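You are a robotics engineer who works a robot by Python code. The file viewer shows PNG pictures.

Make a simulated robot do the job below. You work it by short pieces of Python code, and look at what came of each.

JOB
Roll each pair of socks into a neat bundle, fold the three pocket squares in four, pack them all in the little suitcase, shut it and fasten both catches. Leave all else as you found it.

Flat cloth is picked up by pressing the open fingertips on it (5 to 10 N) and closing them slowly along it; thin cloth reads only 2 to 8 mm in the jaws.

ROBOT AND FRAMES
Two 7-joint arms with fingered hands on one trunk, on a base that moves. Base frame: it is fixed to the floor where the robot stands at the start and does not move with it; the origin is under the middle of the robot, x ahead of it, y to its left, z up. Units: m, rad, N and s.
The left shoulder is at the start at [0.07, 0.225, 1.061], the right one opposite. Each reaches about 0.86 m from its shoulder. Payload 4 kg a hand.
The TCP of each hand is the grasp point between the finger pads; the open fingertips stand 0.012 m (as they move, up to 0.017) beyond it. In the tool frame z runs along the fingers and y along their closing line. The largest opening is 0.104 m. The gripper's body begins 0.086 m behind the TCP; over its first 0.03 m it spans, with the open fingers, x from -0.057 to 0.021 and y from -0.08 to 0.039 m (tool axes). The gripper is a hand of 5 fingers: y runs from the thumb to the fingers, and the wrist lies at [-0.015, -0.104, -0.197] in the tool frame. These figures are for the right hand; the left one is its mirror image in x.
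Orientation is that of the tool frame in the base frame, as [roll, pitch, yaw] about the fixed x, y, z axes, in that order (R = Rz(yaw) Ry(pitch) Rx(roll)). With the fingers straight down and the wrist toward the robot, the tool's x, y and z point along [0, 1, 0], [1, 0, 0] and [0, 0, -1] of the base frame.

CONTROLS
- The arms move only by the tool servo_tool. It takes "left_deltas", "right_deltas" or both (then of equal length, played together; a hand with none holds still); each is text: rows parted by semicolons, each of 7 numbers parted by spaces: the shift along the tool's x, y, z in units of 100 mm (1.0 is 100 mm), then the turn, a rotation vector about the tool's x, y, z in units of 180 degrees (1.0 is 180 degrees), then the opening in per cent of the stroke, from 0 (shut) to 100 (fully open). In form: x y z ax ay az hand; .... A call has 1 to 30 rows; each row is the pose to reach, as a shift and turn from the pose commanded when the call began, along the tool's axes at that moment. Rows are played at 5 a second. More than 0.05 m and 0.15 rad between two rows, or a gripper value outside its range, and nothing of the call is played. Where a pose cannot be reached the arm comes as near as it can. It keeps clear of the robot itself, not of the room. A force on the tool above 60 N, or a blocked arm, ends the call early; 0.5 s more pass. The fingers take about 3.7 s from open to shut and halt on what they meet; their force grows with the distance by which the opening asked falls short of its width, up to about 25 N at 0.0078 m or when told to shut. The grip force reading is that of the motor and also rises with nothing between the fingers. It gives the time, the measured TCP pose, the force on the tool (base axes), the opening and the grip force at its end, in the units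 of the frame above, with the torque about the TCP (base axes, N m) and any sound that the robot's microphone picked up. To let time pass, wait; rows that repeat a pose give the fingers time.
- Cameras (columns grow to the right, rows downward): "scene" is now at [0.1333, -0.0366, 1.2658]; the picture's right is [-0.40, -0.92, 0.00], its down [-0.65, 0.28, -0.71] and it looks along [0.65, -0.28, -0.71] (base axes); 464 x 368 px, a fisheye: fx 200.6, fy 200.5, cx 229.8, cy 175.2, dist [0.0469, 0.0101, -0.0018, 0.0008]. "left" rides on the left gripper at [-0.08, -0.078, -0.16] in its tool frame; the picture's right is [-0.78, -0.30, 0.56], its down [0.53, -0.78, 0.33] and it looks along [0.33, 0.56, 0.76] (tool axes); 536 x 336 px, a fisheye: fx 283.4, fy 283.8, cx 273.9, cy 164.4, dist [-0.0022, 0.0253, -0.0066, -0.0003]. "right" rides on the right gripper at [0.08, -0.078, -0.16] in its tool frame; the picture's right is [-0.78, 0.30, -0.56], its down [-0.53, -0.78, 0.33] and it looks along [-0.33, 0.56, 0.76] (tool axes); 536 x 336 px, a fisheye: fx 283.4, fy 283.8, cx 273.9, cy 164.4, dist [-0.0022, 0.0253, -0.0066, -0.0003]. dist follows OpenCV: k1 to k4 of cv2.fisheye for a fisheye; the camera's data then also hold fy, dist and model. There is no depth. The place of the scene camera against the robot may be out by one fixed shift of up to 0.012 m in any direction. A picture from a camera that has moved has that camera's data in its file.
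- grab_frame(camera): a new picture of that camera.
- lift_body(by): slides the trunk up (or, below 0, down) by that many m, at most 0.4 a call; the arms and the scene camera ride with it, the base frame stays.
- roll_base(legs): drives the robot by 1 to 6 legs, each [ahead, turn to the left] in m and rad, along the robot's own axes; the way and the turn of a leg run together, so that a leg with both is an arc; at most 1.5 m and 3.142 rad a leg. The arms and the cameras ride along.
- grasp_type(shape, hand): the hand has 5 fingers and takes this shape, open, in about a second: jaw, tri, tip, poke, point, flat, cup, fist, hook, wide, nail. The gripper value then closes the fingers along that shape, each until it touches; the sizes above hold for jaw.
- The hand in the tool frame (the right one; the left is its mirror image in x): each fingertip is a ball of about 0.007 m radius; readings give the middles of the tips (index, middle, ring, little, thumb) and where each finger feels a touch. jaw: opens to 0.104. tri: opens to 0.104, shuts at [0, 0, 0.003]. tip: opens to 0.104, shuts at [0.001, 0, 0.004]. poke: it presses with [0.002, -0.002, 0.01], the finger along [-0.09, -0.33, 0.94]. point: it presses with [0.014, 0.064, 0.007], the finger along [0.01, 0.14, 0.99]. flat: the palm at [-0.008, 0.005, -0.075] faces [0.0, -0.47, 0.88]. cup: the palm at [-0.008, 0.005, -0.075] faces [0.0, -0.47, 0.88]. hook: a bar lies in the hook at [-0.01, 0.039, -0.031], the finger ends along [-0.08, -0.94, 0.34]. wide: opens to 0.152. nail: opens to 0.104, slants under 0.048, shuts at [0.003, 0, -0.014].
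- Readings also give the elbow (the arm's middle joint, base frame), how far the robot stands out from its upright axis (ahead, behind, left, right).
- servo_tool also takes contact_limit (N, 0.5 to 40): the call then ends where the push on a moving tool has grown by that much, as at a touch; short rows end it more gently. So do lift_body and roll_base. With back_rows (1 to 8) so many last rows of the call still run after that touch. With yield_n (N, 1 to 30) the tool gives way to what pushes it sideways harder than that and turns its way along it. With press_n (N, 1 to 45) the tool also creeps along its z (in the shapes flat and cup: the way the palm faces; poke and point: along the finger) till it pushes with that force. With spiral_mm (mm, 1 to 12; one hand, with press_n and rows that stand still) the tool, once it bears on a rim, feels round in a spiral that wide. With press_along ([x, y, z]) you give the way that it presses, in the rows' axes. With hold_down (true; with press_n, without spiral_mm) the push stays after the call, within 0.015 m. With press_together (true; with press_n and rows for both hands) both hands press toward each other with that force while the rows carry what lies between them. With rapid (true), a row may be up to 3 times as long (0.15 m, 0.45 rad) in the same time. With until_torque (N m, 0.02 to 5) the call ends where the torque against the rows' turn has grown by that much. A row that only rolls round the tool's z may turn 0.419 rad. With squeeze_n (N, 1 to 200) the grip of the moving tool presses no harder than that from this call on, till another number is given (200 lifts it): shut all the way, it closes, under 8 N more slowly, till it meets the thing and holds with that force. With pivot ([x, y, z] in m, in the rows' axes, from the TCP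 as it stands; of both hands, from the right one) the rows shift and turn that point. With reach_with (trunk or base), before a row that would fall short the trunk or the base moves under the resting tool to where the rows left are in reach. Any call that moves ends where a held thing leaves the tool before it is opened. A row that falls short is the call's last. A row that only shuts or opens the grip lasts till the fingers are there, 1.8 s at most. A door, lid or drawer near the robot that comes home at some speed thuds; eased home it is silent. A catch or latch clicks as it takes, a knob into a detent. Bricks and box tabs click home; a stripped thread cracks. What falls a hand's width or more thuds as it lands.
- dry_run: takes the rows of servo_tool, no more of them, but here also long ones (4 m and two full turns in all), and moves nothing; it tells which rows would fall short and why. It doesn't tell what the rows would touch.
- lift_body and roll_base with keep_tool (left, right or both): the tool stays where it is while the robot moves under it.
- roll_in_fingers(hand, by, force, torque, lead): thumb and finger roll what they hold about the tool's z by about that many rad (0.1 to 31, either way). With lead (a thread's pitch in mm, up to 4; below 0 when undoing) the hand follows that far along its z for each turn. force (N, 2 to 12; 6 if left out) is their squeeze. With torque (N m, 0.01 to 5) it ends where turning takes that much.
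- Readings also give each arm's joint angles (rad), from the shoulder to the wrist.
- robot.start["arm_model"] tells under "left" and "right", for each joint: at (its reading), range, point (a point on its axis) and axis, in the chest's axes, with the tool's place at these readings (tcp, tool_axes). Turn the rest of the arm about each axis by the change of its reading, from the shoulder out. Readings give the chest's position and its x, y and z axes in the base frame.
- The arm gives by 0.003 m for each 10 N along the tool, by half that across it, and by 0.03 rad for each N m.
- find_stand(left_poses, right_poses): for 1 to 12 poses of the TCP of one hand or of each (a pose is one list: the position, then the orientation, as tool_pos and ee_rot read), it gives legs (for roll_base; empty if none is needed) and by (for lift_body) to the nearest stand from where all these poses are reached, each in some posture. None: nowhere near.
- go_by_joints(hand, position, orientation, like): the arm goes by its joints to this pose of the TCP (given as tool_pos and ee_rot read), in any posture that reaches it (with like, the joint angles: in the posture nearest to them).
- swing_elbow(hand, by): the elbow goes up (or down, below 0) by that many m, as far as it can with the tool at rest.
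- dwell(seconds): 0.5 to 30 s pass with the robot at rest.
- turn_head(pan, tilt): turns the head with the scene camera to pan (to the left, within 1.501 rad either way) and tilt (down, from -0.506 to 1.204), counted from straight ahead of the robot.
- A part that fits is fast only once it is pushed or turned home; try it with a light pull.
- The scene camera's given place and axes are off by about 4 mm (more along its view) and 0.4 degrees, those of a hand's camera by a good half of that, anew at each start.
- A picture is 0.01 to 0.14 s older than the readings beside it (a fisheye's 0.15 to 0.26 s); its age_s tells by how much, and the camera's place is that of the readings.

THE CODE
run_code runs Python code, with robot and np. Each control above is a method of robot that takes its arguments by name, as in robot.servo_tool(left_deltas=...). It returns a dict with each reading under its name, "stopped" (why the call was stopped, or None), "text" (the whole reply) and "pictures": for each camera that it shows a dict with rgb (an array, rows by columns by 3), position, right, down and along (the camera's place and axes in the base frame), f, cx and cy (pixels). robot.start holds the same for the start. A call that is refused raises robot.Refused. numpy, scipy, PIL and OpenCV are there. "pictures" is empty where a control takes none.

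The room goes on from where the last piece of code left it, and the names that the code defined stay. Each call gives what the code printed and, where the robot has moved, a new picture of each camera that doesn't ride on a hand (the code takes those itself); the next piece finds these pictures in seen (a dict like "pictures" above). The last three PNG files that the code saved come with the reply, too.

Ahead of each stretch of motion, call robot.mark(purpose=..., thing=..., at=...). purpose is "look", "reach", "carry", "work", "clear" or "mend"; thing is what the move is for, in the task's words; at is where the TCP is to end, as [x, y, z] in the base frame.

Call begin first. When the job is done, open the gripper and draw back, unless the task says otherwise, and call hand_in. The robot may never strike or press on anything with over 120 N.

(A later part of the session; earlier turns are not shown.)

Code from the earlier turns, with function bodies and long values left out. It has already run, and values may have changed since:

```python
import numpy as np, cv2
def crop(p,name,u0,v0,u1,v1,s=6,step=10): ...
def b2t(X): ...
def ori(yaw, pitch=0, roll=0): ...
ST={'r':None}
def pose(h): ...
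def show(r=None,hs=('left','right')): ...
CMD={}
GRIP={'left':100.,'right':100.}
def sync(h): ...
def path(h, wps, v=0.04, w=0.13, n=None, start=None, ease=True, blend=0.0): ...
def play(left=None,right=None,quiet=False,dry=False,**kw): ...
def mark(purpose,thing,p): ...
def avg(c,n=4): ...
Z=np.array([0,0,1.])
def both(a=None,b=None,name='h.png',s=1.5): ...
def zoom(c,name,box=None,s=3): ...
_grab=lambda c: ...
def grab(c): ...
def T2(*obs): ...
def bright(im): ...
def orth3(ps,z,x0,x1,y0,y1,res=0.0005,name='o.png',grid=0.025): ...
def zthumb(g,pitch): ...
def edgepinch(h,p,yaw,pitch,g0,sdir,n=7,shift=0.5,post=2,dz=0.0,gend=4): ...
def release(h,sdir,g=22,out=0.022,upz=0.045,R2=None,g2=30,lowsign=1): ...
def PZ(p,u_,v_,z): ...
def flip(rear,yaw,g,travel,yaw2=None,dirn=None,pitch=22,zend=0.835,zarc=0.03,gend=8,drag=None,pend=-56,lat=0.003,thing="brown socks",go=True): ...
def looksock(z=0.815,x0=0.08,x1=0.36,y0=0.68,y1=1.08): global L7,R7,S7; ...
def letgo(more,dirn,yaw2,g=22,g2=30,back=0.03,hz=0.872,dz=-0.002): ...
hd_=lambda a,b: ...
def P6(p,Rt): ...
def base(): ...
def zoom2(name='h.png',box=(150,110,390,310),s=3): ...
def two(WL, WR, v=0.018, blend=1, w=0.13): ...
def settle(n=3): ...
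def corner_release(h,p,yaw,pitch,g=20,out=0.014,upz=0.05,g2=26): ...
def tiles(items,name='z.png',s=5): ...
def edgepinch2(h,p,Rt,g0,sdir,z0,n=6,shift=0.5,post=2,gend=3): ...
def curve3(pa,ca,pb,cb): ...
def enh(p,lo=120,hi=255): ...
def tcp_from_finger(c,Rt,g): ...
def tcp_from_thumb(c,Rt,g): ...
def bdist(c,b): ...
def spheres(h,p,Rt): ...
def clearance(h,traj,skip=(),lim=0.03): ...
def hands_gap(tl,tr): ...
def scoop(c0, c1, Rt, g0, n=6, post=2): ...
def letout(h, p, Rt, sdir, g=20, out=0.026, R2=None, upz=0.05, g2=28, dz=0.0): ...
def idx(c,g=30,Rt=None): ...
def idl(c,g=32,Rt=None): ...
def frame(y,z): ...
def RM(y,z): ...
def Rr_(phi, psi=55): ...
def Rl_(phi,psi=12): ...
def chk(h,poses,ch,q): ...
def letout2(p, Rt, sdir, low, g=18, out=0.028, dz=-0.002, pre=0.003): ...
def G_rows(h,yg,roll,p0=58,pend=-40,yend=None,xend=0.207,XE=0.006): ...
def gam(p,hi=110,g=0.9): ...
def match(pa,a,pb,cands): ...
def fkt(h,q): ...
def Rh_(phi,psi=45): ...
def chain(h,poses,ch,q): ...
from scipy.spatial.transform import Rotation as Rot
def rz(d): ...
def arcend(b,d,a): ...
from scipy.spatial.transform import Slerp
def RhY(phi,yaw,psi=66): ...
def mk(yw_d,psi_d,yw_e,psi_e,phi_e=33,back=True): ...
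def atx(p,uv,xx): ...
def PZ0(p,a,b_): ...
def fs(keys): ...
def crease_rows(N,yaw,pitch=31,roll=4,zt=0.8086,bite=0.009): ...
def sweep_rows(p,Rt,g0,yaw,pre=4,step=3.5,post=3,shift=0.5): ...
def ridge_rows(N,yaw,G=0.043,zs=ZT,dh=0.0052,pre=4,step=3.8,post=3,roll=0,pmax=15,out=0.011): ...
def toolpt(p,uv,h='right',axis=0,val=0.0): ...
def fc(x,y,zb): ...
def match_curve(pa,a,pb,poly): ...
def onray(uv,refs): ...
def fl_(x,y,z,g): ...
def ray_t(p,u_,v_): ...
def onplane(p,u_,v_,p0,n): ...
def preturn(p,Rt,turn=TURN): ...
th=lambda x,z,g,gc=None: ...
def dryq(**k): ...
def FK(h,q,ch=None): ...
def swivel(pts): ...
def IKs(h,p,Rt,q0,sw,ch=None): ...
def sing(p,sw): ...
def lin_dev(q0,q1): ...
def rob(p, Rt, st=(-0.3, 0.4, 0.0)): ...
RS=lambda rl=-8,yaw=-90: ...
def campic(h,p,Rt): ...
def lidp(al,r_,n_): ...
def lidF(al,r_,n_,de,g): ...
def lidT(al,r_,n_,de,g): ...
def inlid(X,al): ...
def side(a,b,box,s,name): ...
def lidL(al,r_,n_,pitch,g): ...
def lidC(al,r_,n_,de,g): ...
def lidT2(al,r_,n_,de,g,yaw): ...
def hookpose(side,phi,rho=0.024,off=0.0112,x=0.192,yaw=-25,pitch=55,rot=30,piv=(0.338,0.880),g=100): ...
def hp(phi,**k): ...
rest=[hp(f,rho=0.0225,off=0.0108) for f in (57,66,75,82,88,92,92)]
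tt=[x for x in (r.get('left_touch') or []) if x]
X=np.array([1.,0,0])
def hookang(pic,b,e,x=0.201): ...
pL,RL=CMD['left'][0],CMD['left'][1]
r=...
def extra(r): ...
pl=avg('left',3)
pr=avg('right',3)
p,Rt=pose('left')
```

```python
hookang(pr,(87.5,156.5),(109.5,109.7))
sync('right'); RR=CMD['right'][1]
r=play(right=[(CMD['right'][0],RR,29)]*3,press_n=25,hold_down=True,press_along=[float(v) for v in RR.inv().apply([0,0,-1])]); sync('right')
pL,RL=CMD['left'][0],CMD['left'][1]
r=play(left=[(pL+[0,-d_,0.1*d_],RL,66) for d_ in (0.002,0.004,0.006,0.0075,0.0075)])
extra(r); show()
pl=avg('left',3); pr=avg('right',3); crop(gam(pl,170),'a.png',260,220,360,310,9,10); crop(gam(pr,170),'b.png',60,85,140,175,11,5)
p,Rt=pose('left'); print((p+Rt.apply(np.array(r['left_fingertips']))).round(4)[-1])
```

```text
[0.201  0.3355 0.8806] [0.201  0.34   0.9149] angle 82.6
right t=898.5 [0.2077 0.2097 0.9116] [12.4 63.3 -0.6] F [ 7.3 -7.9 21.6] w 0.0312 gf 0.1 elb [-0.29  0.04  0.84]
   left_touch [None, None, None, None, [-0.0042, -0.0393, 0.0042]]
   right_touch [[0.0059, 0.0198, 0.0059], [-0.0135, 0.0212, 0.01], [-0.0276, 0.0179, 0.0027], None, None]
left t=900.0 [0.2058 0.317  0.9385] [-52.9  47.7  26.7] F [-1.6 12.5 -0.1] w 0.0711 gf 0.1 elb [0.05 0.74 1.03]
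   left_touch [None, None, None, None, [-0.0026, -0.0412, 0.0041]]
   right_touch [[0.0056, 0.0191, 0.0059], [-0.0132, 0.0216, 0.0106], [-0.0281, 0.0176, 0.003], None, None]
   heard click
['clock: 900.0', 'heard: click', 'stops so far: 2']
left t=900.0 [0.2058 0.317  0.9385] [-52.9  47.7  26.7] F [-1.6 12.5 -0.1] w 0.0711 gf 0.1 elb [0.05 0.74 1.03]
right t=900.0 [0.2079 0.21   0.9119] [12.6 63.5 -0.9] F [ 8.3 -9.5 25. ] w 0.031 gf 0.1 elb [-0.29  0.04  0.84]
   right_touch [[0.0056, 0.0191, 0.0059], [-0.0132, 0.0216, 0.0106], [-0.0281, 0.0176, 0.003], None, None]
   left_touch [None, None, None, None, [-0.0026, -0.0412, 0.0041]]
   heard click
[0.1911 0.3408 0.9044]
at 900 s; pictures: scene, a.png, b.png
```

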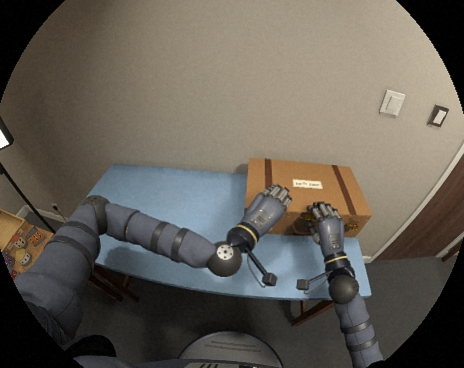

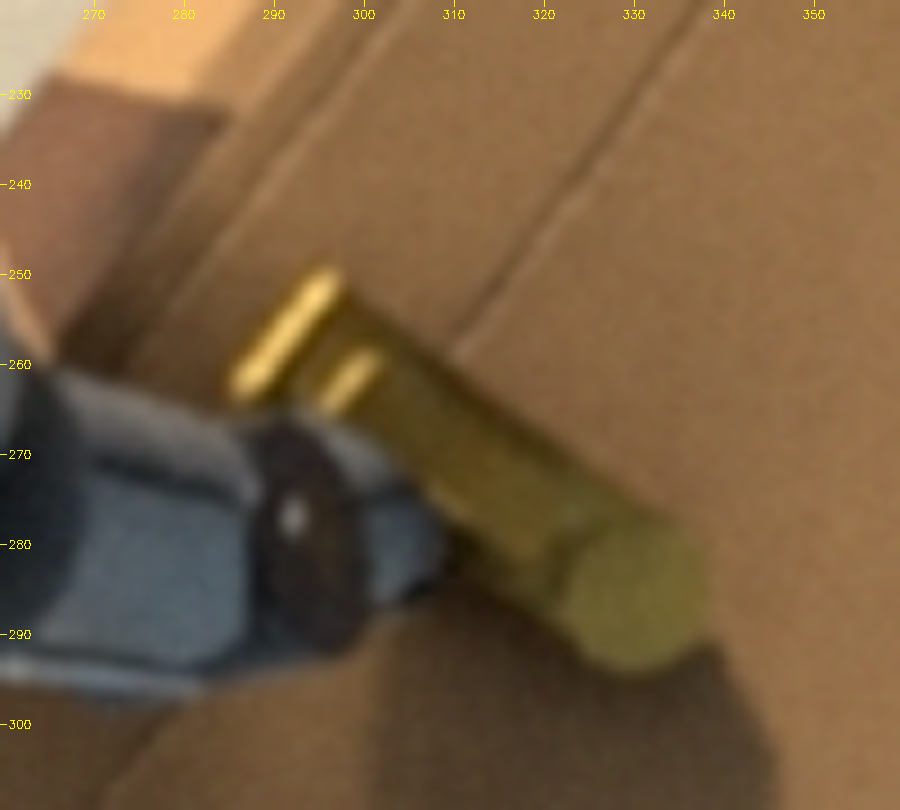

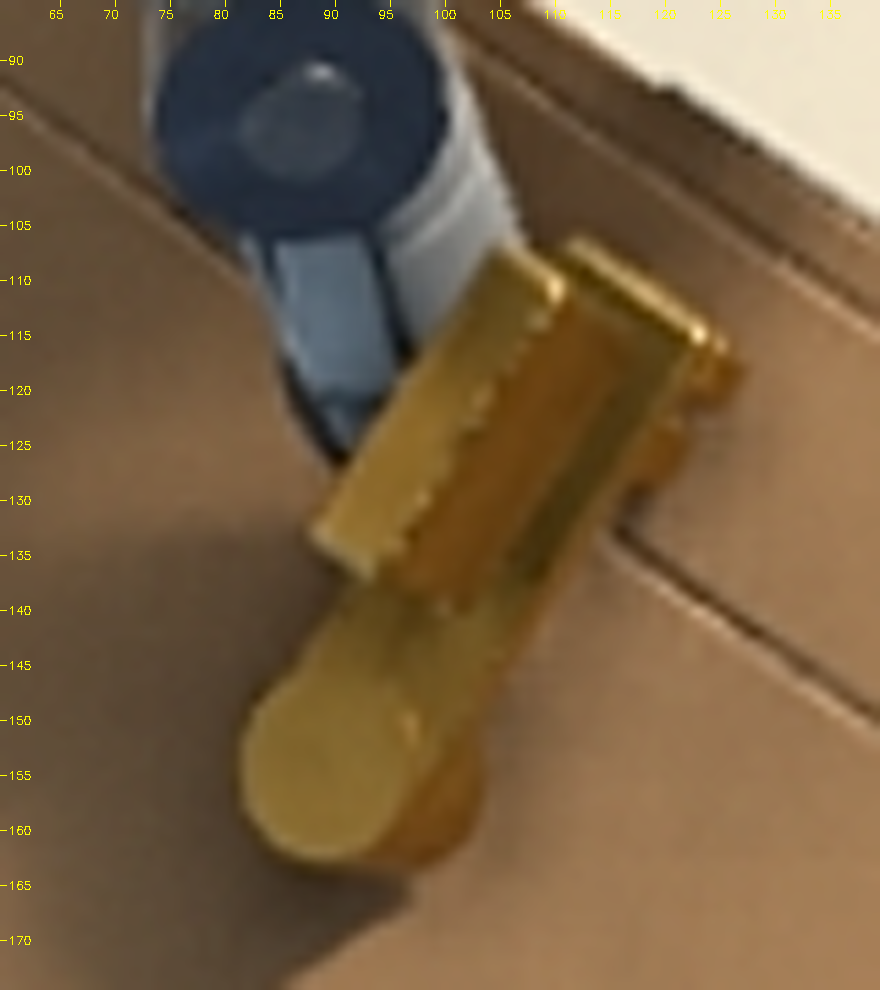

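```python
hookang(pr,(89.3,154.3),(116.5,111))
sync('right'); pL,RL=CMD['left'][0],CMD['left'][1]; pR,RR=CMD['right'][0],CMD['right'][1]
RP=ori(-25,50,0); pP=tcp_from_thumb((0.194,0.383,0.892),RP,45)
def hpR(phi,**k):
    k0=dict(x=0.188,yaw=31,pitch=62,rot=20,g=66,piv=PIVR); k0.update(k); return hookpose('right',phi,**k0)
PIVR=(0.066,0.880)
WL=[(pL+[0,0.016,0],RL,66),(pL+[-0.002,0.034,0],RL,62),(pP,RP,45)]
tl=path('left',WL[:1],v=0.007)+path('left',WL[1:],v=0.014,w=0.1,start=WL[0],blend=1)
hold=[(pR,RR,29)]*2
WR=[(pR+[-0.004,0,0.012],RR,31),(pR+[-0.030,-0.02,0.018],ori(15,62,0),40),hpR(0,off=-0.01,x=0.160,rho=0.0,g=60),hpR(0,off=0.019,x=0.165,rho=0.026)]
tr=hold+path('right',WR[:1],v=0.007)+path('right',WR[1:],v=0.022,start=WR[0],blend=1)
n=max(len(tl),len(tr)); tl+=[tl[-1]]*(n-len(tl)); tr+=[tr[-1]]*(n-len(tr))
t=dryq(left=tl,right=tr); print(n,t); hands_gap(tl,tr)
for w_ in tr[::2]:
    yy=0.00052*w_[2]; print((w_[0]+w_[1].apply([[0,-0.008-yy,0.003],[0.006,0.007+yy,0.004],[-0.027,0.007+yy,0]])).round(3).tolist())
for w_ in tl[::3]:
    yy=0.00052*w_[2]; print('L',(w_[0]+w_[1].apply([[0,-0.008-yy,0.003],[-0.006,0.007+yy,0.004],[0.027,0.007+yy,0]])).round(3).tolist())
```

```text
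[0.201  0.3356 0.8808] [0.201  0.3357 0.9152] angle 89.9
14 every row is in reach
gap (np.float64(0.034), 'cam', 'cam', 0)
[[0.2, 0.208, 0.89], [0.22, 0.219, 0.93], [0.223, 0.186, 0.932]]
[[0.198, 0.208, 0.895], [0.218, 0.219, 0.936], [0.221, 0.186, 0.938]]
[[0.186, 0.201, 0.902], [0.208, 0.212, 0.946], [0.212, 0.179, 0.948]]
[[0.166, 0.167, 0.901], [0.192, 0.181, 0.953], [0.199, 0.149, 0.955]]
[[0.163, 0.124, 0.896], [0.191, 0.142, 0.955], [0.201, 0.111, 0.957]]
[[0.161, 0.081, 0.891], [0.19, 0.104, 0.956], [0.203, 0.073, 0.958]]
[[0.164, 0.047, 0.868], [0.194, 0.072, 0.94], [0.208, 0.042, 0.942]]
L [[0.191, 0.335, 0.905], [0.222, 0.286, 0.965], [0.236, 0.313, 0.977]]
L [[0.191, 0.348, 0.905], [0.222, 0.299, 0.965], [0.236, 0.326, 0.977]]
L [[0.191, 0.37, 0.901], [0.223, 0.332, 0.956], [0.236, 0.361, 0.965]]
L [[0.194, 0.383, 0.892], [0.228, 0.36, 0.939], [0.239, 0.392, 0.941]]
L [[0.194, 0.383, 0.892], [0.228, 0.36, 0.939], [0.239, 0.392, 0.941]]
at 900 s; pictures: scene
```

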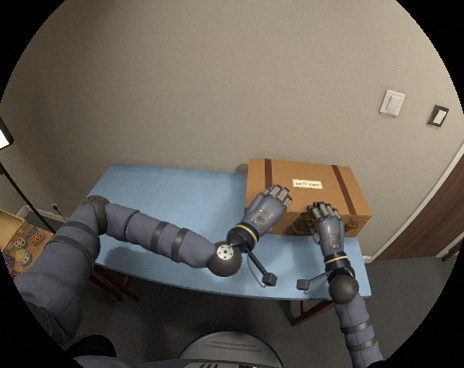

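```python
tr=[(p_-Z*(0.002 if 2<=i<=5 else 0),R_,g_) for i,(p_,R_,g_) in enumerate(tr)]
mark('reach','right catch',tr[-1][0])
r=play(left=tl,right=tr); extra(r)
settle(); pl=avg('left',5); pr=avg('right',5); ps=avg('scene',3); both(gam(pl,220),gam(pr,220)); pl4,pr4=pl,pr
```

```text
left t=903.3 [0.2096 0.3758 0.9189] [-25.3  50.    0.2] F [ 1.5 -0.7  1.7] w 0.0467 gf 0.0 elb [0.01 0.79 1.  ]
right t=903.3 [0.1781 0.0513 0.8919] [31.3 61.3  0.4] F [1.  1.4 9.9] w 0.0718 gf 0.1 elb [-0.31 -0.06  0.92]
   right_touch [None, [-0.0118, 0.0438, 0.0092], [-0.0274, 0.0414, 0.0019], None, None]
['clock: 903.3', 'stops so far: 2']
at 904 s; pictures: scene, h.png
```

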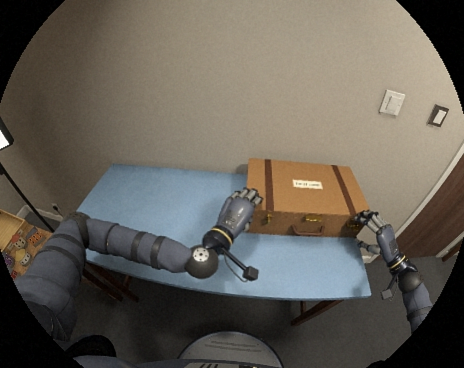

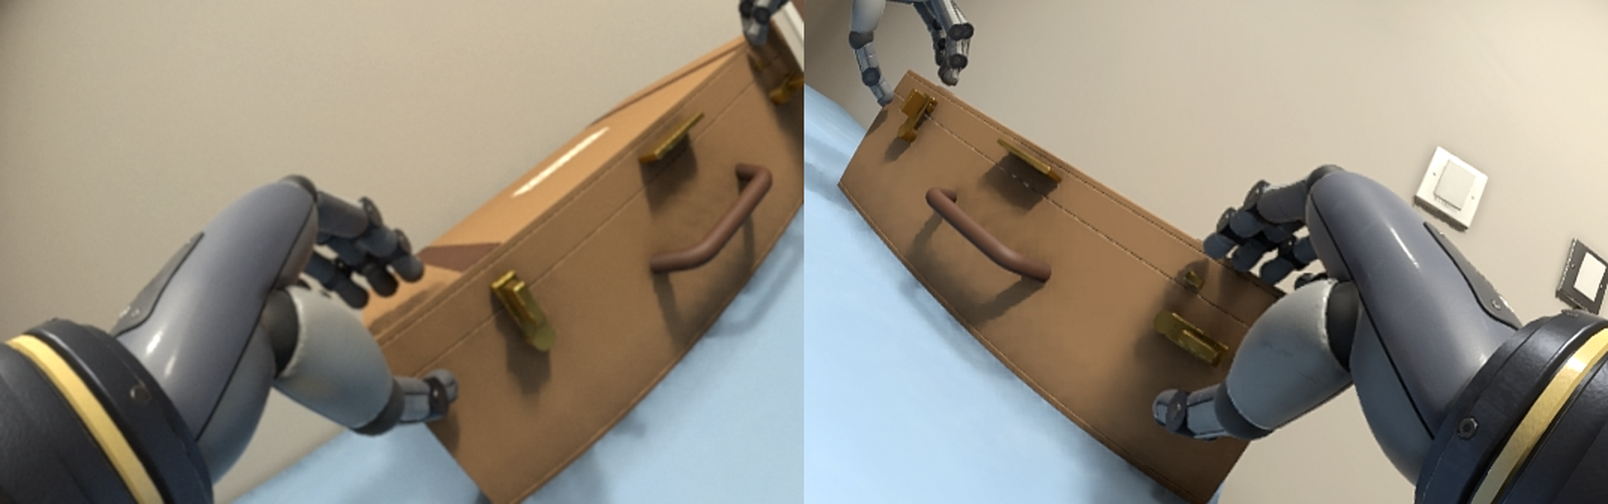

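```python
crop(gam(pr,130),'a.png',225,170,295,255,11,5); crop(gam(pl,150),'b.png',490,20,536,80,15,5); crop(gam(pr,170),'c.png',50,45,180,195,6,10)
p,Rt=pose('right'); print((p+Rt.apply([[-0.0118,0.0438,0.0092],[-0.0274,0.0414,0.0019]])).round(4)); print((p+Rt.apply(np.array(r['right_fingertips']))).round(4))
```

```text
[[0.2091 0.0564 0.9259]
 [0.2108 0.0392 0.9272]]
[[0.195  0.068  0.9265]
 [0.2055 0.057  0.9307]
 [0.21   0.0395 0.931 ]
 [0.2078 0.0206 0.9329]
 [0.1634 0.0418 0.853 ]]
at 904 s; pictures: a.png, b.png, c.png
```

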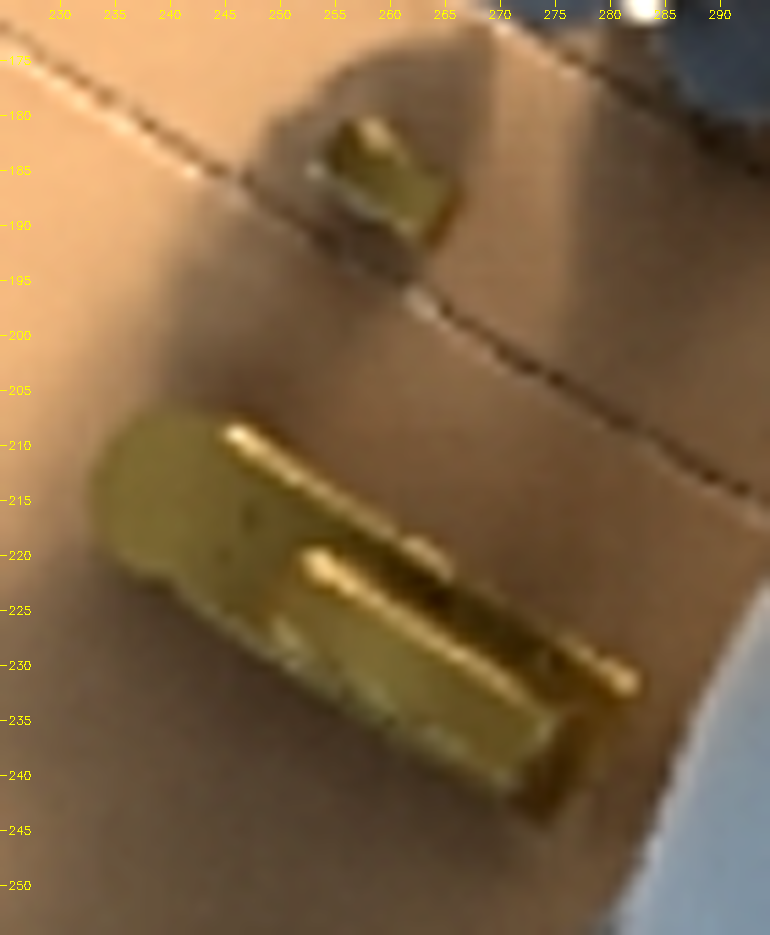

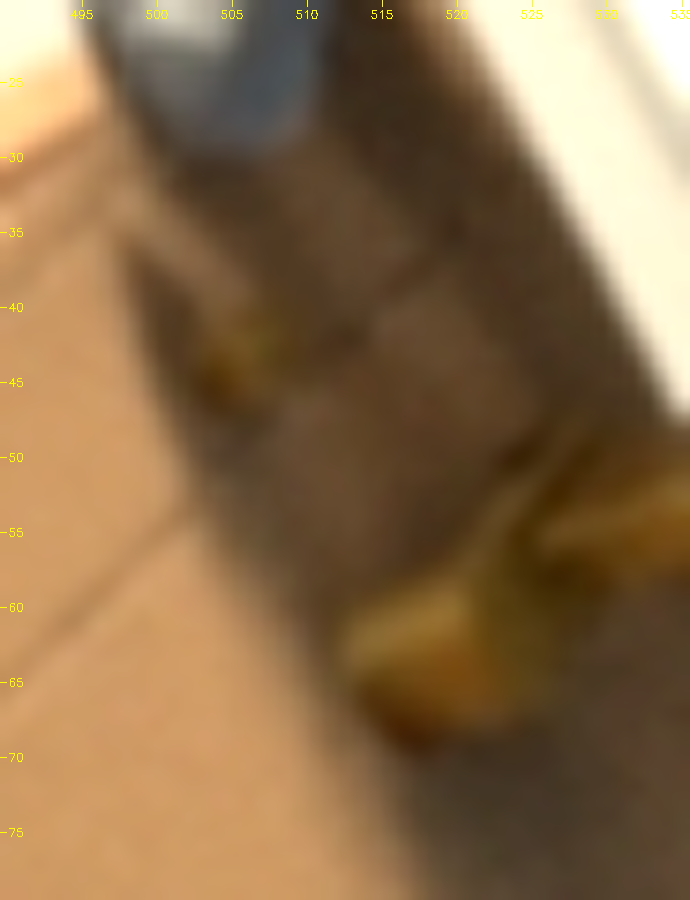

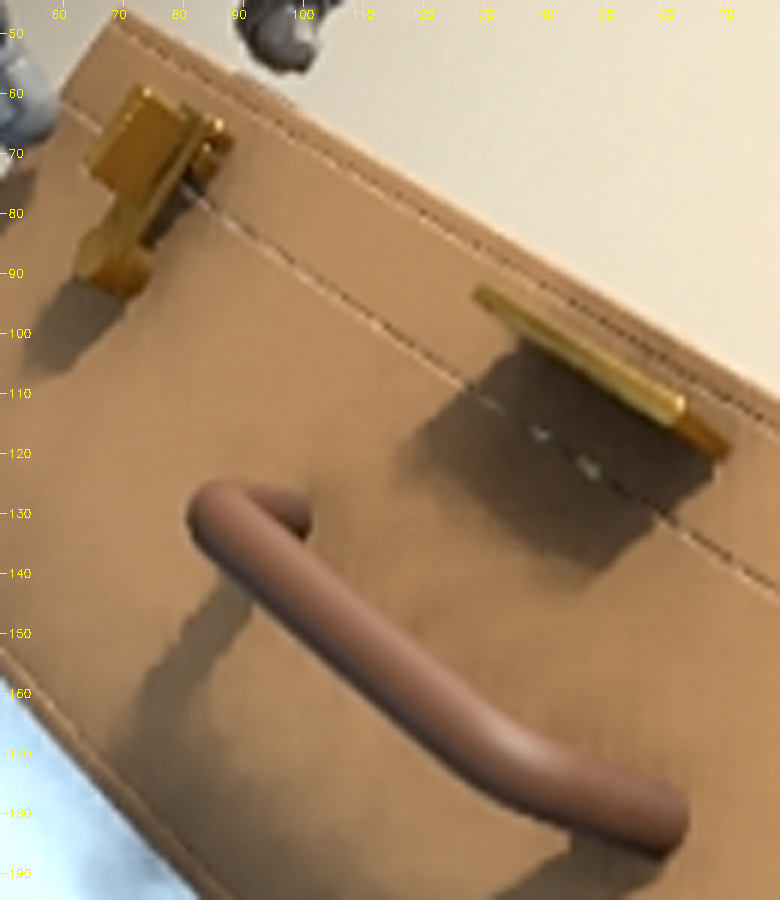

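```python
B=T2((pr,240,214.3),(pl,524,61.5)); S=T2((pr,259.5,186),(pl,507,42.3))
X=np.array([1.,0,0])
print('tab',onplane(pr,251.5,224,(B[0]-0.013,0,0),X).round(4),onplane(pr,272.5,238.5,(B[0]-0.013,0,0),X).round(4))
print('left boss',T2((pr,66,85),(pl,361.5,226)))
```

```text
[0.1983 0.0736 0.8814] [0.0008 0.0008]
[0.2061 0.0741 0.9081] [0.0006 0.0006]
tab [0.1853 0.0598 0.882 ] [0.1853 0.0417 0.8813]
[0.1962 0.3352 0.8825] [0.001 0.001]
left boss [0.19623926 0.33517539 0.88249872]
at 904 s; pictures: none, as the robot has not moved
```

```python
PIVR=(0.0736,0.881)
pL,RL=CMD['left'][0],CMD['left'][1]
pre=[hpR(0,off=0.0155,x=0.170,rho=0.025),hpR(0,off=0.015,x=0.181,rho=0.024),hpR(0,off=0.0145,x=0.1885)]
arc=[hpR(0,x=0.189)]+[hpR(f,x=0.189,rho=float(np.interp(f,[0,60],[0.024,0.0225])),off=0.011) for f in (9,19,29,39,49,59,69,78,86,92)]
t=dryq(right=pre+arc); print(t)
mark('work','right catch',arc[-1][0])
r=play(left=[(pL+[0,0,-0.004],RL,45),(pL+[0,0,-0.008],RL,45),(pL+[0,0,-0.010],RL,45)],right=pre)
r=play(left=[(CMD['left'][0],RL,45)]*4,press_n=24,hold_down=True,press_along=[float(v) for v in RL.inv().apply([0,0,-1])]); sync('left')
r=play(right=arc); extra(r); show()
pr=avg('right',3); crop(gam(pr,150),'a.png',190,170,310,300,8,10)
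p,Rt=pose('right'); print((p+Rt.apply(np.array(r['right_fingertips']))).round(4)[-1]); tt=[x for x in (r.get('right_touch') or []) if x]
if tt: print((p+Rt.apply(np.array(tt))).round(4))
```

```text
every row is in reach
left t=905.1 [0.2097 0.3749 0.9101] [-25.3  50.2   0.4] F [ 2.7 -1.7  4.8] w 0.0479 gf 0.1 elb [0.01 0.79 1.  ]
right t=905.1 [0.2018 0.0564 0.8979] [30.4 61.6  0.7] F [-1.1 -5.3 11.4] w 0.0688 gf 0.0 elb [-0.29 -0.07  0.92]
   left_touch [[-0.0058, 0.0268, 0.0084], [0.0102, 0.0267, 0.0077], None, None, None]
   right_touch [None, [-0.0144, 0.0373, 0.0096], [-0.0274, 0.0338, 0.0033], None, None]
left t=906.5 [0.2081 0.3749 0.9065] [-24.9  52.    0.2] F [-0.1  0.4 20.7] w 0.0505 gf 0.0 elb [0.01 0.79 0.99]
   left_touch [[-0.0059, 0.03, 0.0066], [0.0132, 0.0344, 0.0103], [0.0271, 0.0265, 0.0036], None, None]
   right_touch [None, [-0.0115, 0.0396, 0.0085], None, None, None]
right t=909.2 [0.2034 0.0847 0.9255] [ 51.6  47.6 -24.6] F [ 3.7 -3.1  2.8] w 0.0695 gf 0.1 elb [-0.27 -0.13  1.  ]
   left_touch [[-0.0058, 0.0261, 0.0072], [0.0122, 0.0302, 0.0115], None, None, None]
['clock: 909.2', 'stops so far: 2']
left t=909.2 [0.2111 0.3742 0.9094] [-24.9  52.3   0.1] F [ 3.5 -2.2 25.5] w 0.0465 gf 0.0 elb [0.01 0.79 0.99]
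right t=909.2 [0.2034 0.0847 0.9255] [ 51.6  47.6 -24.6] F [ 3.7 -3.1  2.8] w 0.0695 gf 0.1 elb [-0.27 -0.13  1.  ]
   right_touch [None, [-0.0115, 0.0396, 0.0085], None, None, None]
   left_touch [[-0.0058, 0.0261, 0.0072], [0.0122, 0.0302, 0.0115], None, None, None]
   heard click
[0.1884 0.0627 0.8922]
at 909 s; pictures: scene, a.png
```

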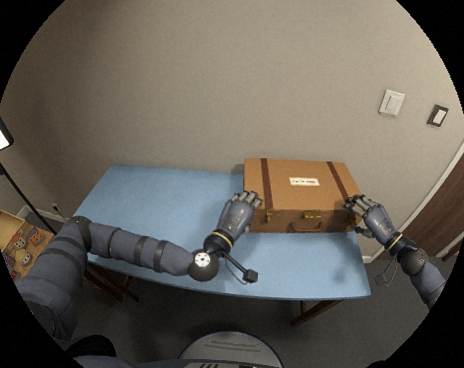

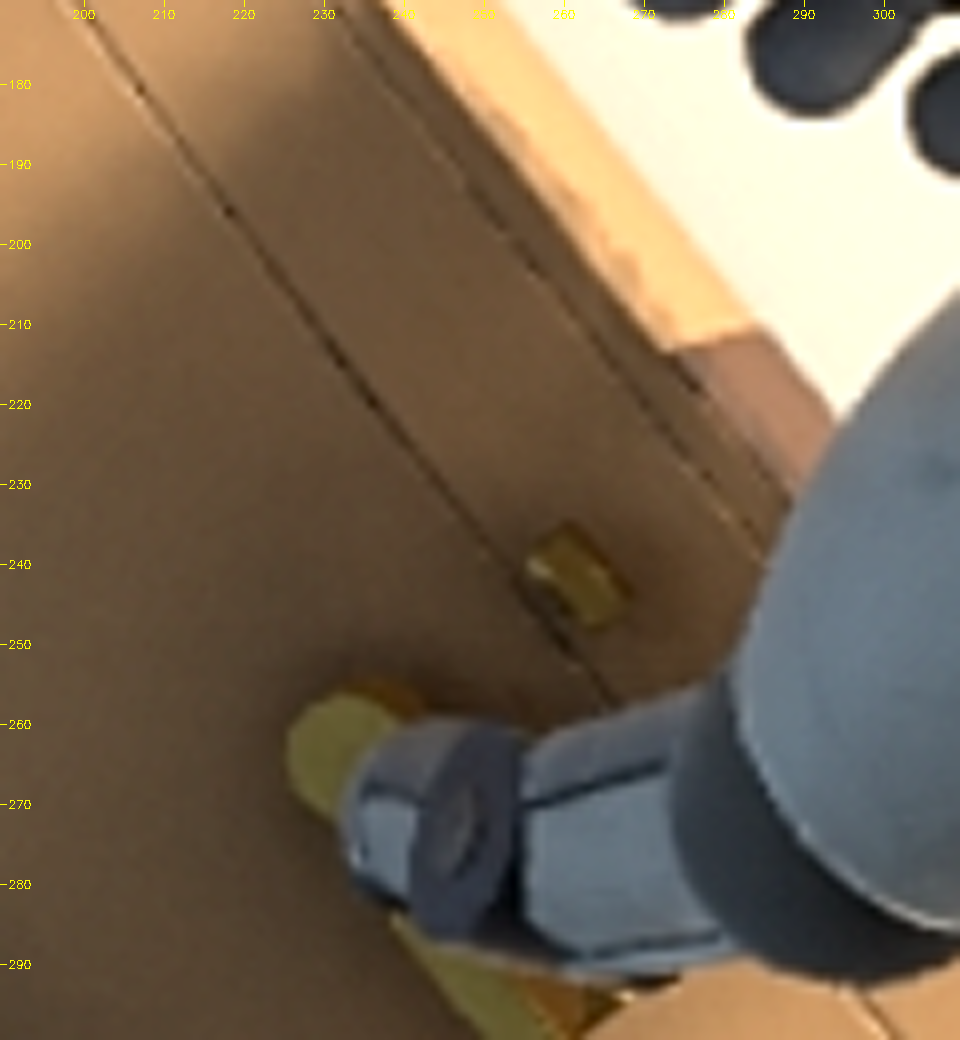

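```python
print('cmd',CMD['right'][0],'is',pose('right')[0]); sync('right'); GRIP['right']=66
pl=avg('left',5); pr=avg('right',5); ps=avg('scene',4); both(gam(pl,220),gam(pr,220))
crop(gam(pl,170),'a.png',440,10,536,110,9,5); crop(gam(ps,200),'b.png',235,150,375,245,8,10)
```

```text
cmd [0.20375973 0.08498739 0.93727332] is [0.20344572 0.08469692 0.9255    ]
at 909 s; pictures: h.png, a.png, b.png
```

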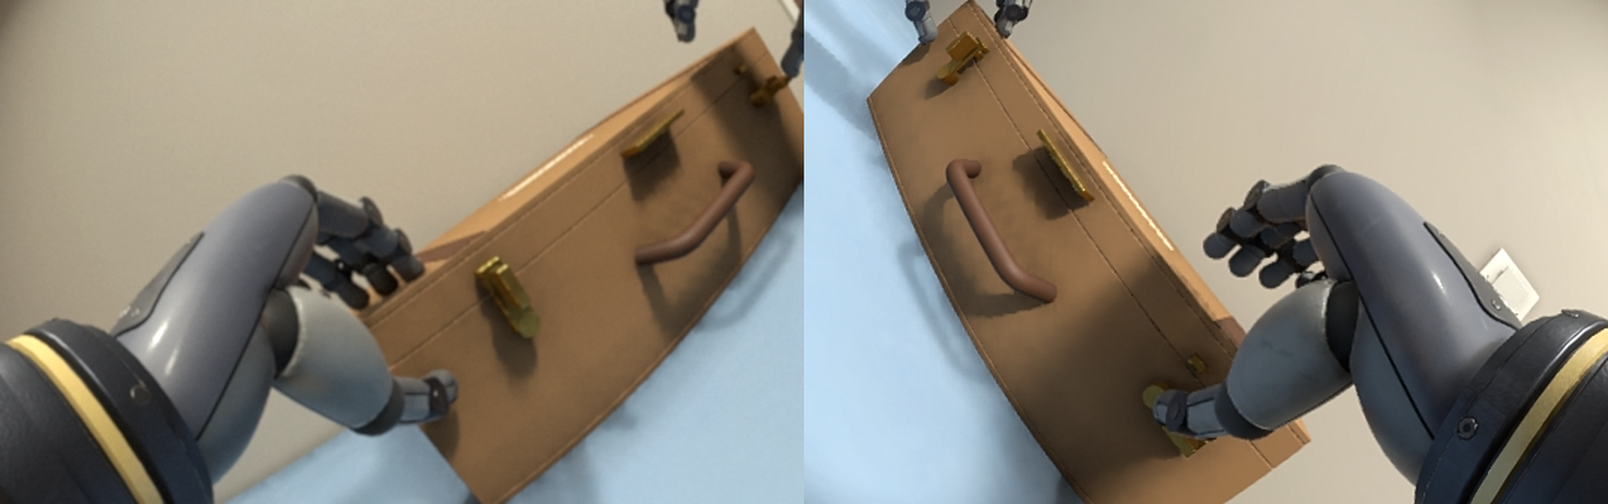

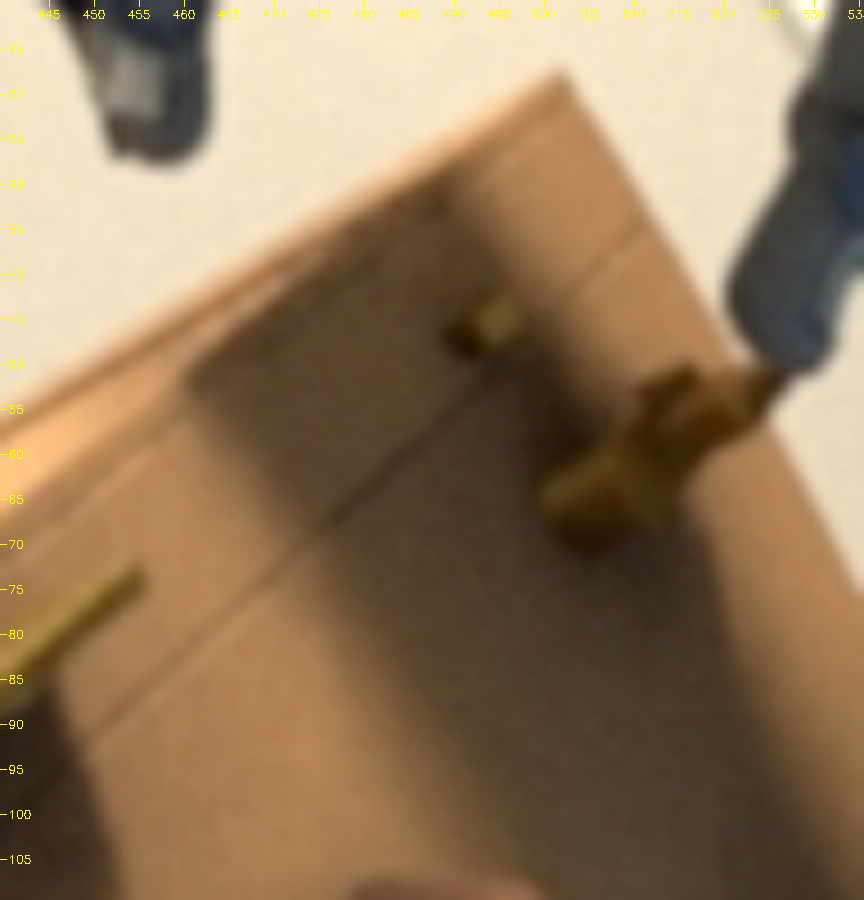

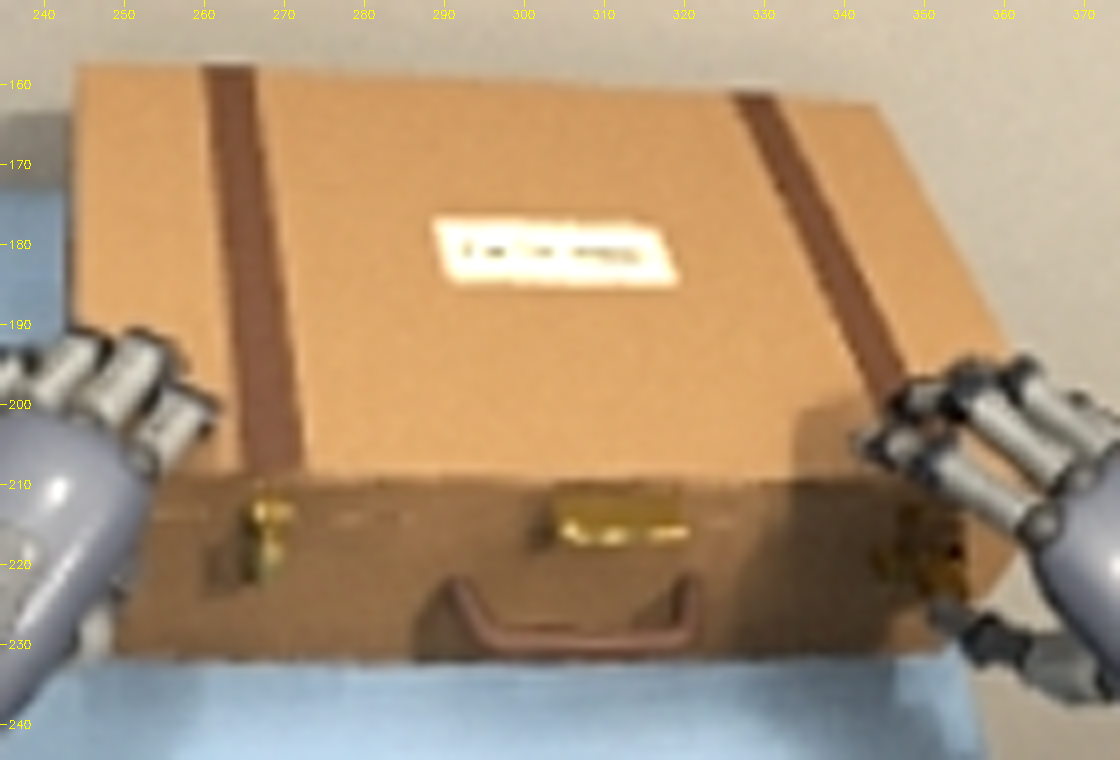

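```python
B=T2((pr,232.7,263.8),(pl,511.3,62.3)); S=T2((pr,259,244),(pl,494.8,45.3))
crop(gam(pr,170),'a.png',80,10,135,70,14,5); crop(gam(pl,170),'b.png',310,160,370,235,12,5)
C=T2((pr,336,292.5),(pl,502,18))
print(b2t(pr['position']),b2t(pl['position']))
p,Rt=pose('right'); print((p+Rt.apply(np.array(ST['r']['right_fingertips']))).round(4))
```

```text
[0.2171 0.0743 0.8812] [0.0001 0.0001]
[0.2253 0.0746 0.9057] [0.001 0.001]
[0.237  0.0055 0.9254] [0.0006 0.0006]
[0.01106017 0.06510386 0.9435    ] [0.01939135 0.37491768 0.9457    ]
[[0.2207 0.1121 0.9523]
 [0.2309 0.0993 0.9562]
 [0.2354 0.084  0.9646]
 [0.2345 0.0701 0.9753]
 [0.1884 0.0627 0.8922]]
at 909 s; pictures: a.png, b.png
```

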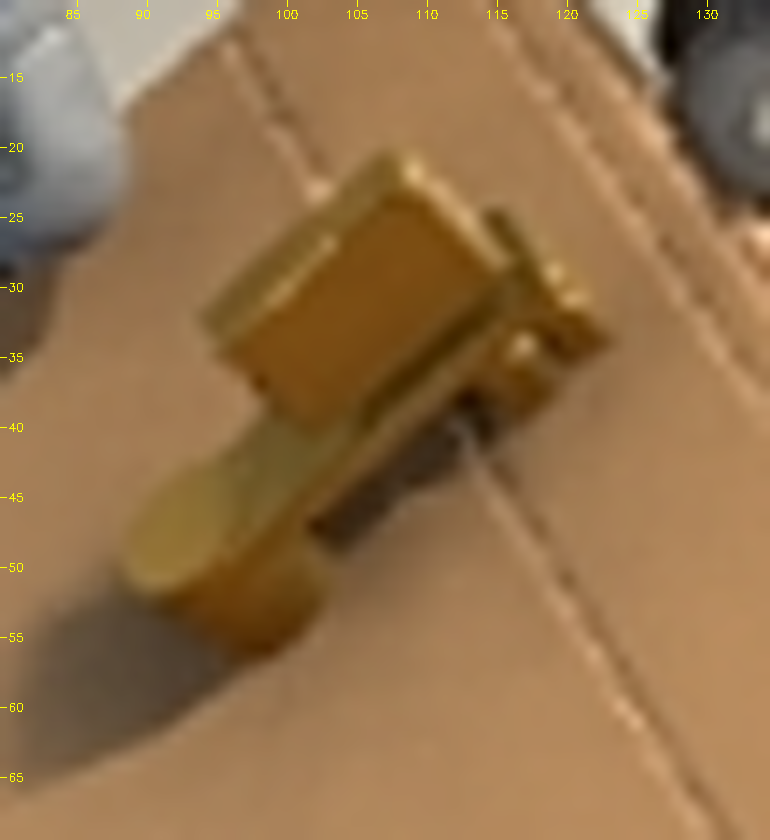

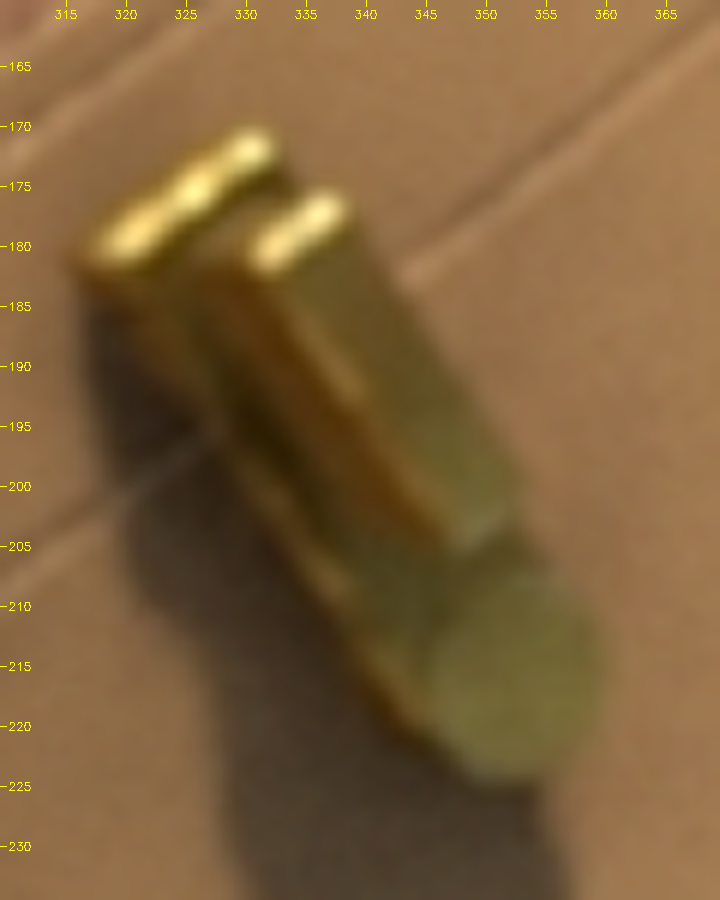

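```python
print(T2((pr,92,47),(pl,352.5,216)))
PIVR=(0.0743,0.881)
def mix(a,b,f): 
    return (a[0]*(1-f)+b[0]*f,Slerp([0,1],Rot.concatenate([a[1],b[1]]))(f),a[2]*(1-f)+b[2]*f)
pre=path('right',[hpR(0,off=0.0155,x=0.188,rho=0.025,yaw=33)],n=4)+[hpR(0,off=0.0155,x=0.199,yaw=33),hpR(0,off=0.015,x=0.208,yaw=33)]
arc=[hpR(0,x=0.2095,yaw=33)]+[hpR(f,x=0.2093,yaw=33,rho=float(np.interp(f,[0,60],[0.024,0.0225])),off=0.011) for f in (9,19,29,39,49)]
t=dryq(right=pre+arc); print(t)
mark('mend','right catch',hpR(92,x=0.2085,yaw=33)[0])
r=play(right=pre+arc); extra(r); show(r)
pr=avg('right',3); crop(gam(pr,150),'a.png',190,170,310,300,8,10)
p,Rt=pose('right'); print(CMD['right'][0]-p,(p+Rt.apply(np.array(r['right_fingertips']))).round(4)[-1]); tt=[x for x in (r.get('right_touch') or []) if x]
if tt: print((p+Rt.apply(np.array(tt))).round(4))
```

```text
[0.2    0.3341 0.8809] [0.0009 0.0009]
[0.20000324 0.33405797 0.88090707]
every row is in reach
right t=912.7 [0.2248 0.0681 0.9266] [ 46.8  55.1 -16. ] F [ 3.9 -2.8  2.6] w 0.0686 gf 0.2 elb [-0.26 -0.1   0.96]
   left_touch [[-0.0058, 0.026, 0.0071], [0.0112, 0.0304, 0.0108], None, None, None]
   right_touch [None, None, None, None, [0.0042, -0.0363, 0.0021]]
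['clock: 912.7', 'stops so far: 2']
left t=912.7 [0.2113 0.3743 0.9095] [-25.1  52.2   0.3] F [ 4.2 -2.3 24.7] w 0.0469 gf 0.0 elb [0.01 0.79 0.99]
right t=912.7 [0.2248 0.0681 0.9266] [ 46.8  55.1 -16. ] F [ 3.9 -2.8  2.6] w 0.0686 gf 0.2 elb [-0.26 -0.1   0.96]
   left_touch [[-0.0058, 0.026, 0.0071], [0.0112, 0.0304, 0.0108], None, None, None]
   right_touch [None, None, None, None, [0.0042, -0.0363, 0.0021]]
[-0.00110741 -0.00051101  0.0006769 ] [0.211  0.0513 0.8899]
[[0.2099 0.0572 0.895 ]]
at 913 s; pictures: scene, a.png
```

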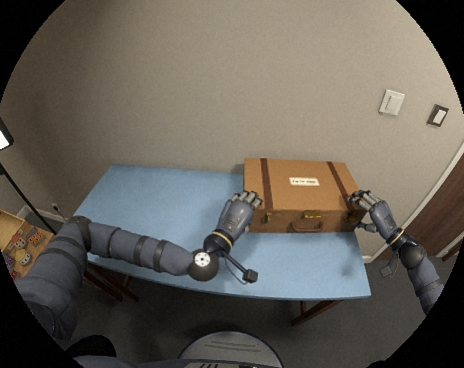

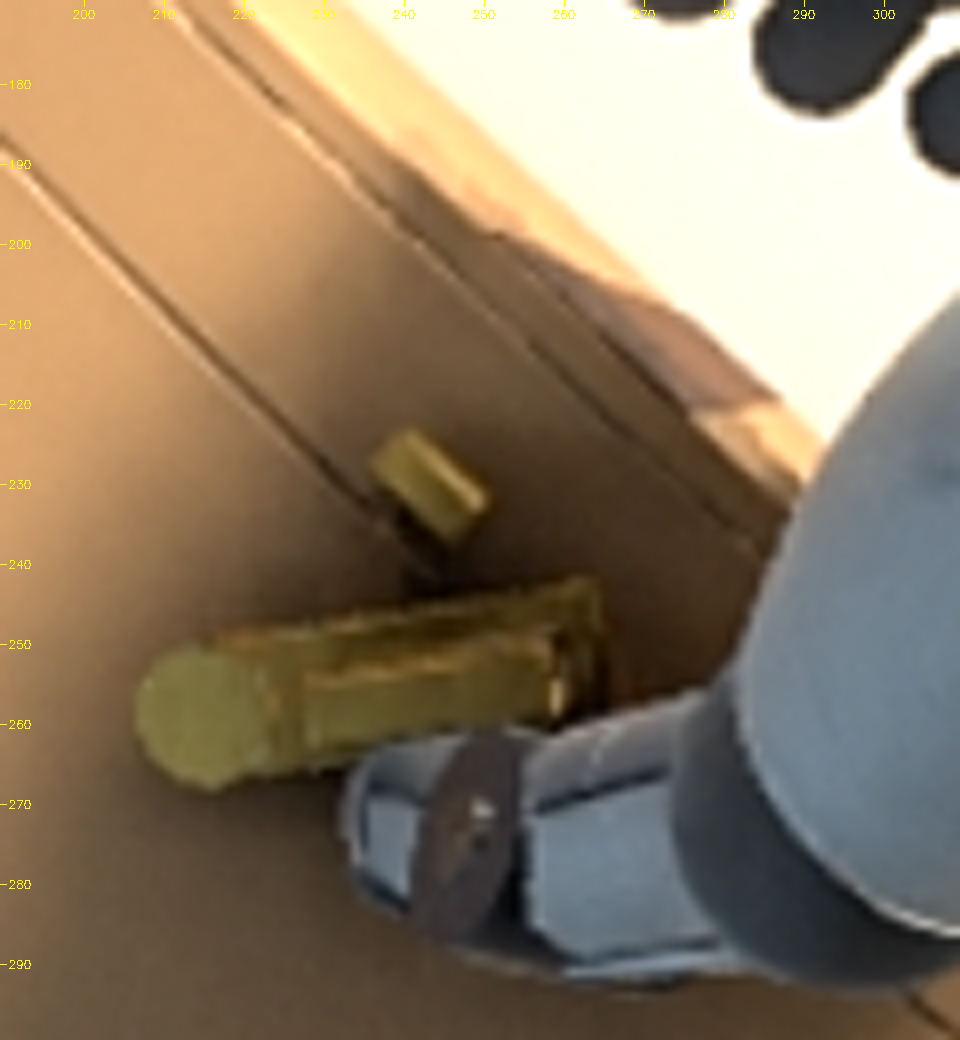

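```python
import inspect
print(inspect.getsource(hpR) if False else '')
try:
    print(pose('right')); print(pose('left'))
except Exception as e: print(e)
print(CMD['right'], GRIP)
for f in (49,58,67,76,84,92):
    r=hpR(f,x=0.2088,yaw=33,rho=0.0225,off=0.011)
    print(f, np.round(r[0],4), r[2])
from PIL import Image
a=robot.grab_frame(camera='right')['pictures']['right']; s=robot.grab_frame(camera='scene')['pictures']['scene']
Image.fromarray(a['rgb']).resize((1072,672)).save('/tmp/a.png'); Image.fromarray(s['rgb']).resize((928,736)).save('/tmp/s.png')
```

```text
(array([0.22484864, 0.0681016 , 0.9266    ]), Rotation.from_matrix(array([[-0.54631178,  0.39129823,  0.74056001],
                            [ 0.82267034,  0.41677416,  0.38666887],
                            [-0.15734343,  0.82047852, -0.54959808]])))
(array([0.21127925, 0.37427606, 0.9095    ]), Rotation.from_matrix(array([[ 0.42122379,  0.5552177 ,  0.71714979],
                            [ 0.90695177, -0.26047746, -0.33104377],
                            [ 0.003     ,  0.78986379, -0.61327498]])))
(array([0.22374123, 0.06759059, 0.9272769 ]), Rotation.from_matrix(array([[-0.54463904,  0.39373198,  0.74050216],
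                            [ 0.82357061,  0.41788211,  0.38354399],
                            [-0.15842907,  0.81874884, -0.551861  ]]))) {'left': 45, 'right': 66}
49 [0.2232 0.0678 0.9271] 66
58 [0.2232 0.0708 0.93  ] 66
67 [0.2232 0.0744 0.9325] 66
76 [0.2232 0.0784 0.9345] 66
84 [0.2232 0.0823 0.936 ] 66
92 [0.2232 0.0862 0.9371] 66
at 913 s; pictures: a.png, s.png
```

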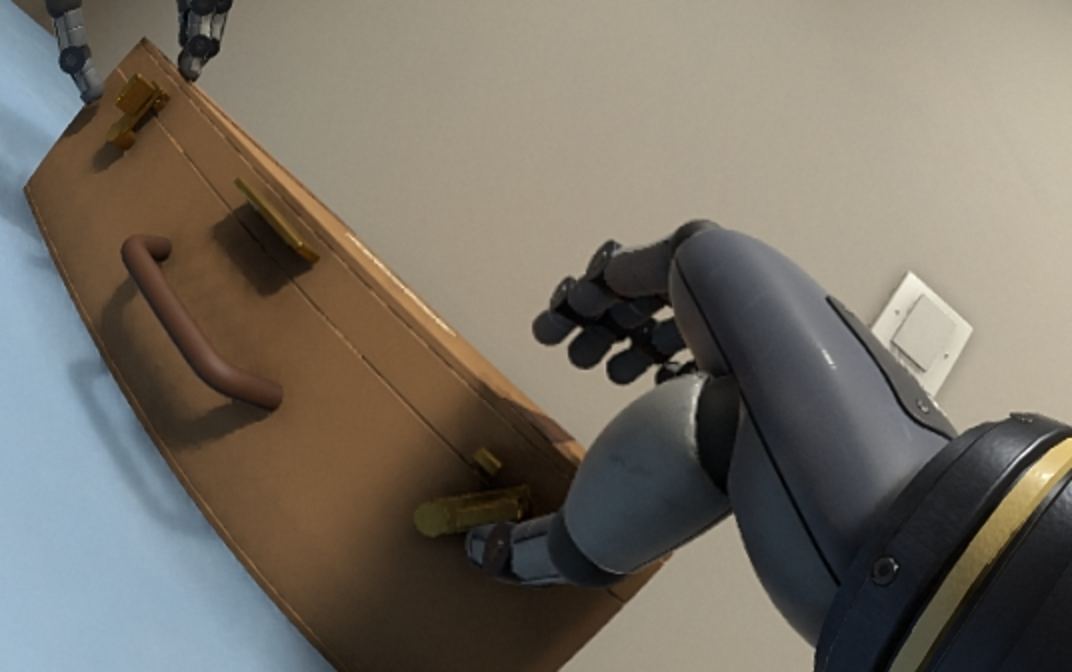

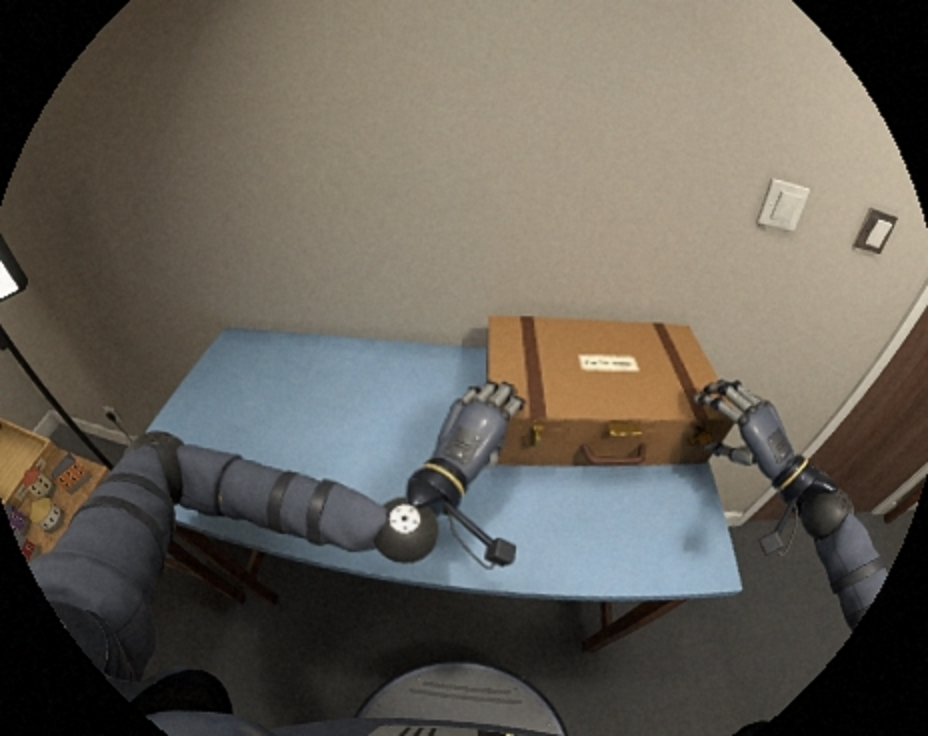

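```python
rows=[hpR(f,x=0.2088,yaw=33,rho=0.0225,off=0.011) for f in (58,67,76,84,92)]
mark('work','right catch',rows[-1][0])
r=play(right=rows)
show(r); extra(r)
a=robot.grab_frame(camera='right')['pictures']['right']
Image.fromarray(a['rgb']).resize((1072,672)).save('/tmp/a.png')
```

```text
right t=914.2 [0.225  0.0847 0.9354] [ 54.2  47.7 -25.7] F [ 4.3 -8.1  0.3] w 0.0692 gf 0.1 elb [-0.25 -0.13  1.  ]
   left_touch [[-0.0061, 0.0261, 0.0065], [0.014, 0.0299, 0.0113], None, None, None]
   right_touch [None, None, None, None, [0.0031, -0.0417, 0.0025]]
left t=914.2 [0.2106 0.3736 0.9094] [-25.5  52.2   0.5] F [ 2.3 -1.9 24.4] w 0.0469 gf 0.1 elb [0.01 0.79 0.99]
right t=914.2 [0.225  0.0847 0.9354] [ 54.2  47.7 -25.7] F [ 4.3 -8.1  0.3] w 0.0692 gf 0.1 elb [-0.25 -0.13  1.  ]
   left_touch [[-0.0061, 0.0261, 0.0065], [0.014, 0.0299, 0.0113], None, None, None]
   right_touch [None, None, None, None, [0.0031, -0.0417, 0.0025]]
['clock: 914.2', 'stops so far: 2']
at 914 s; pictures: scene, a.png
```

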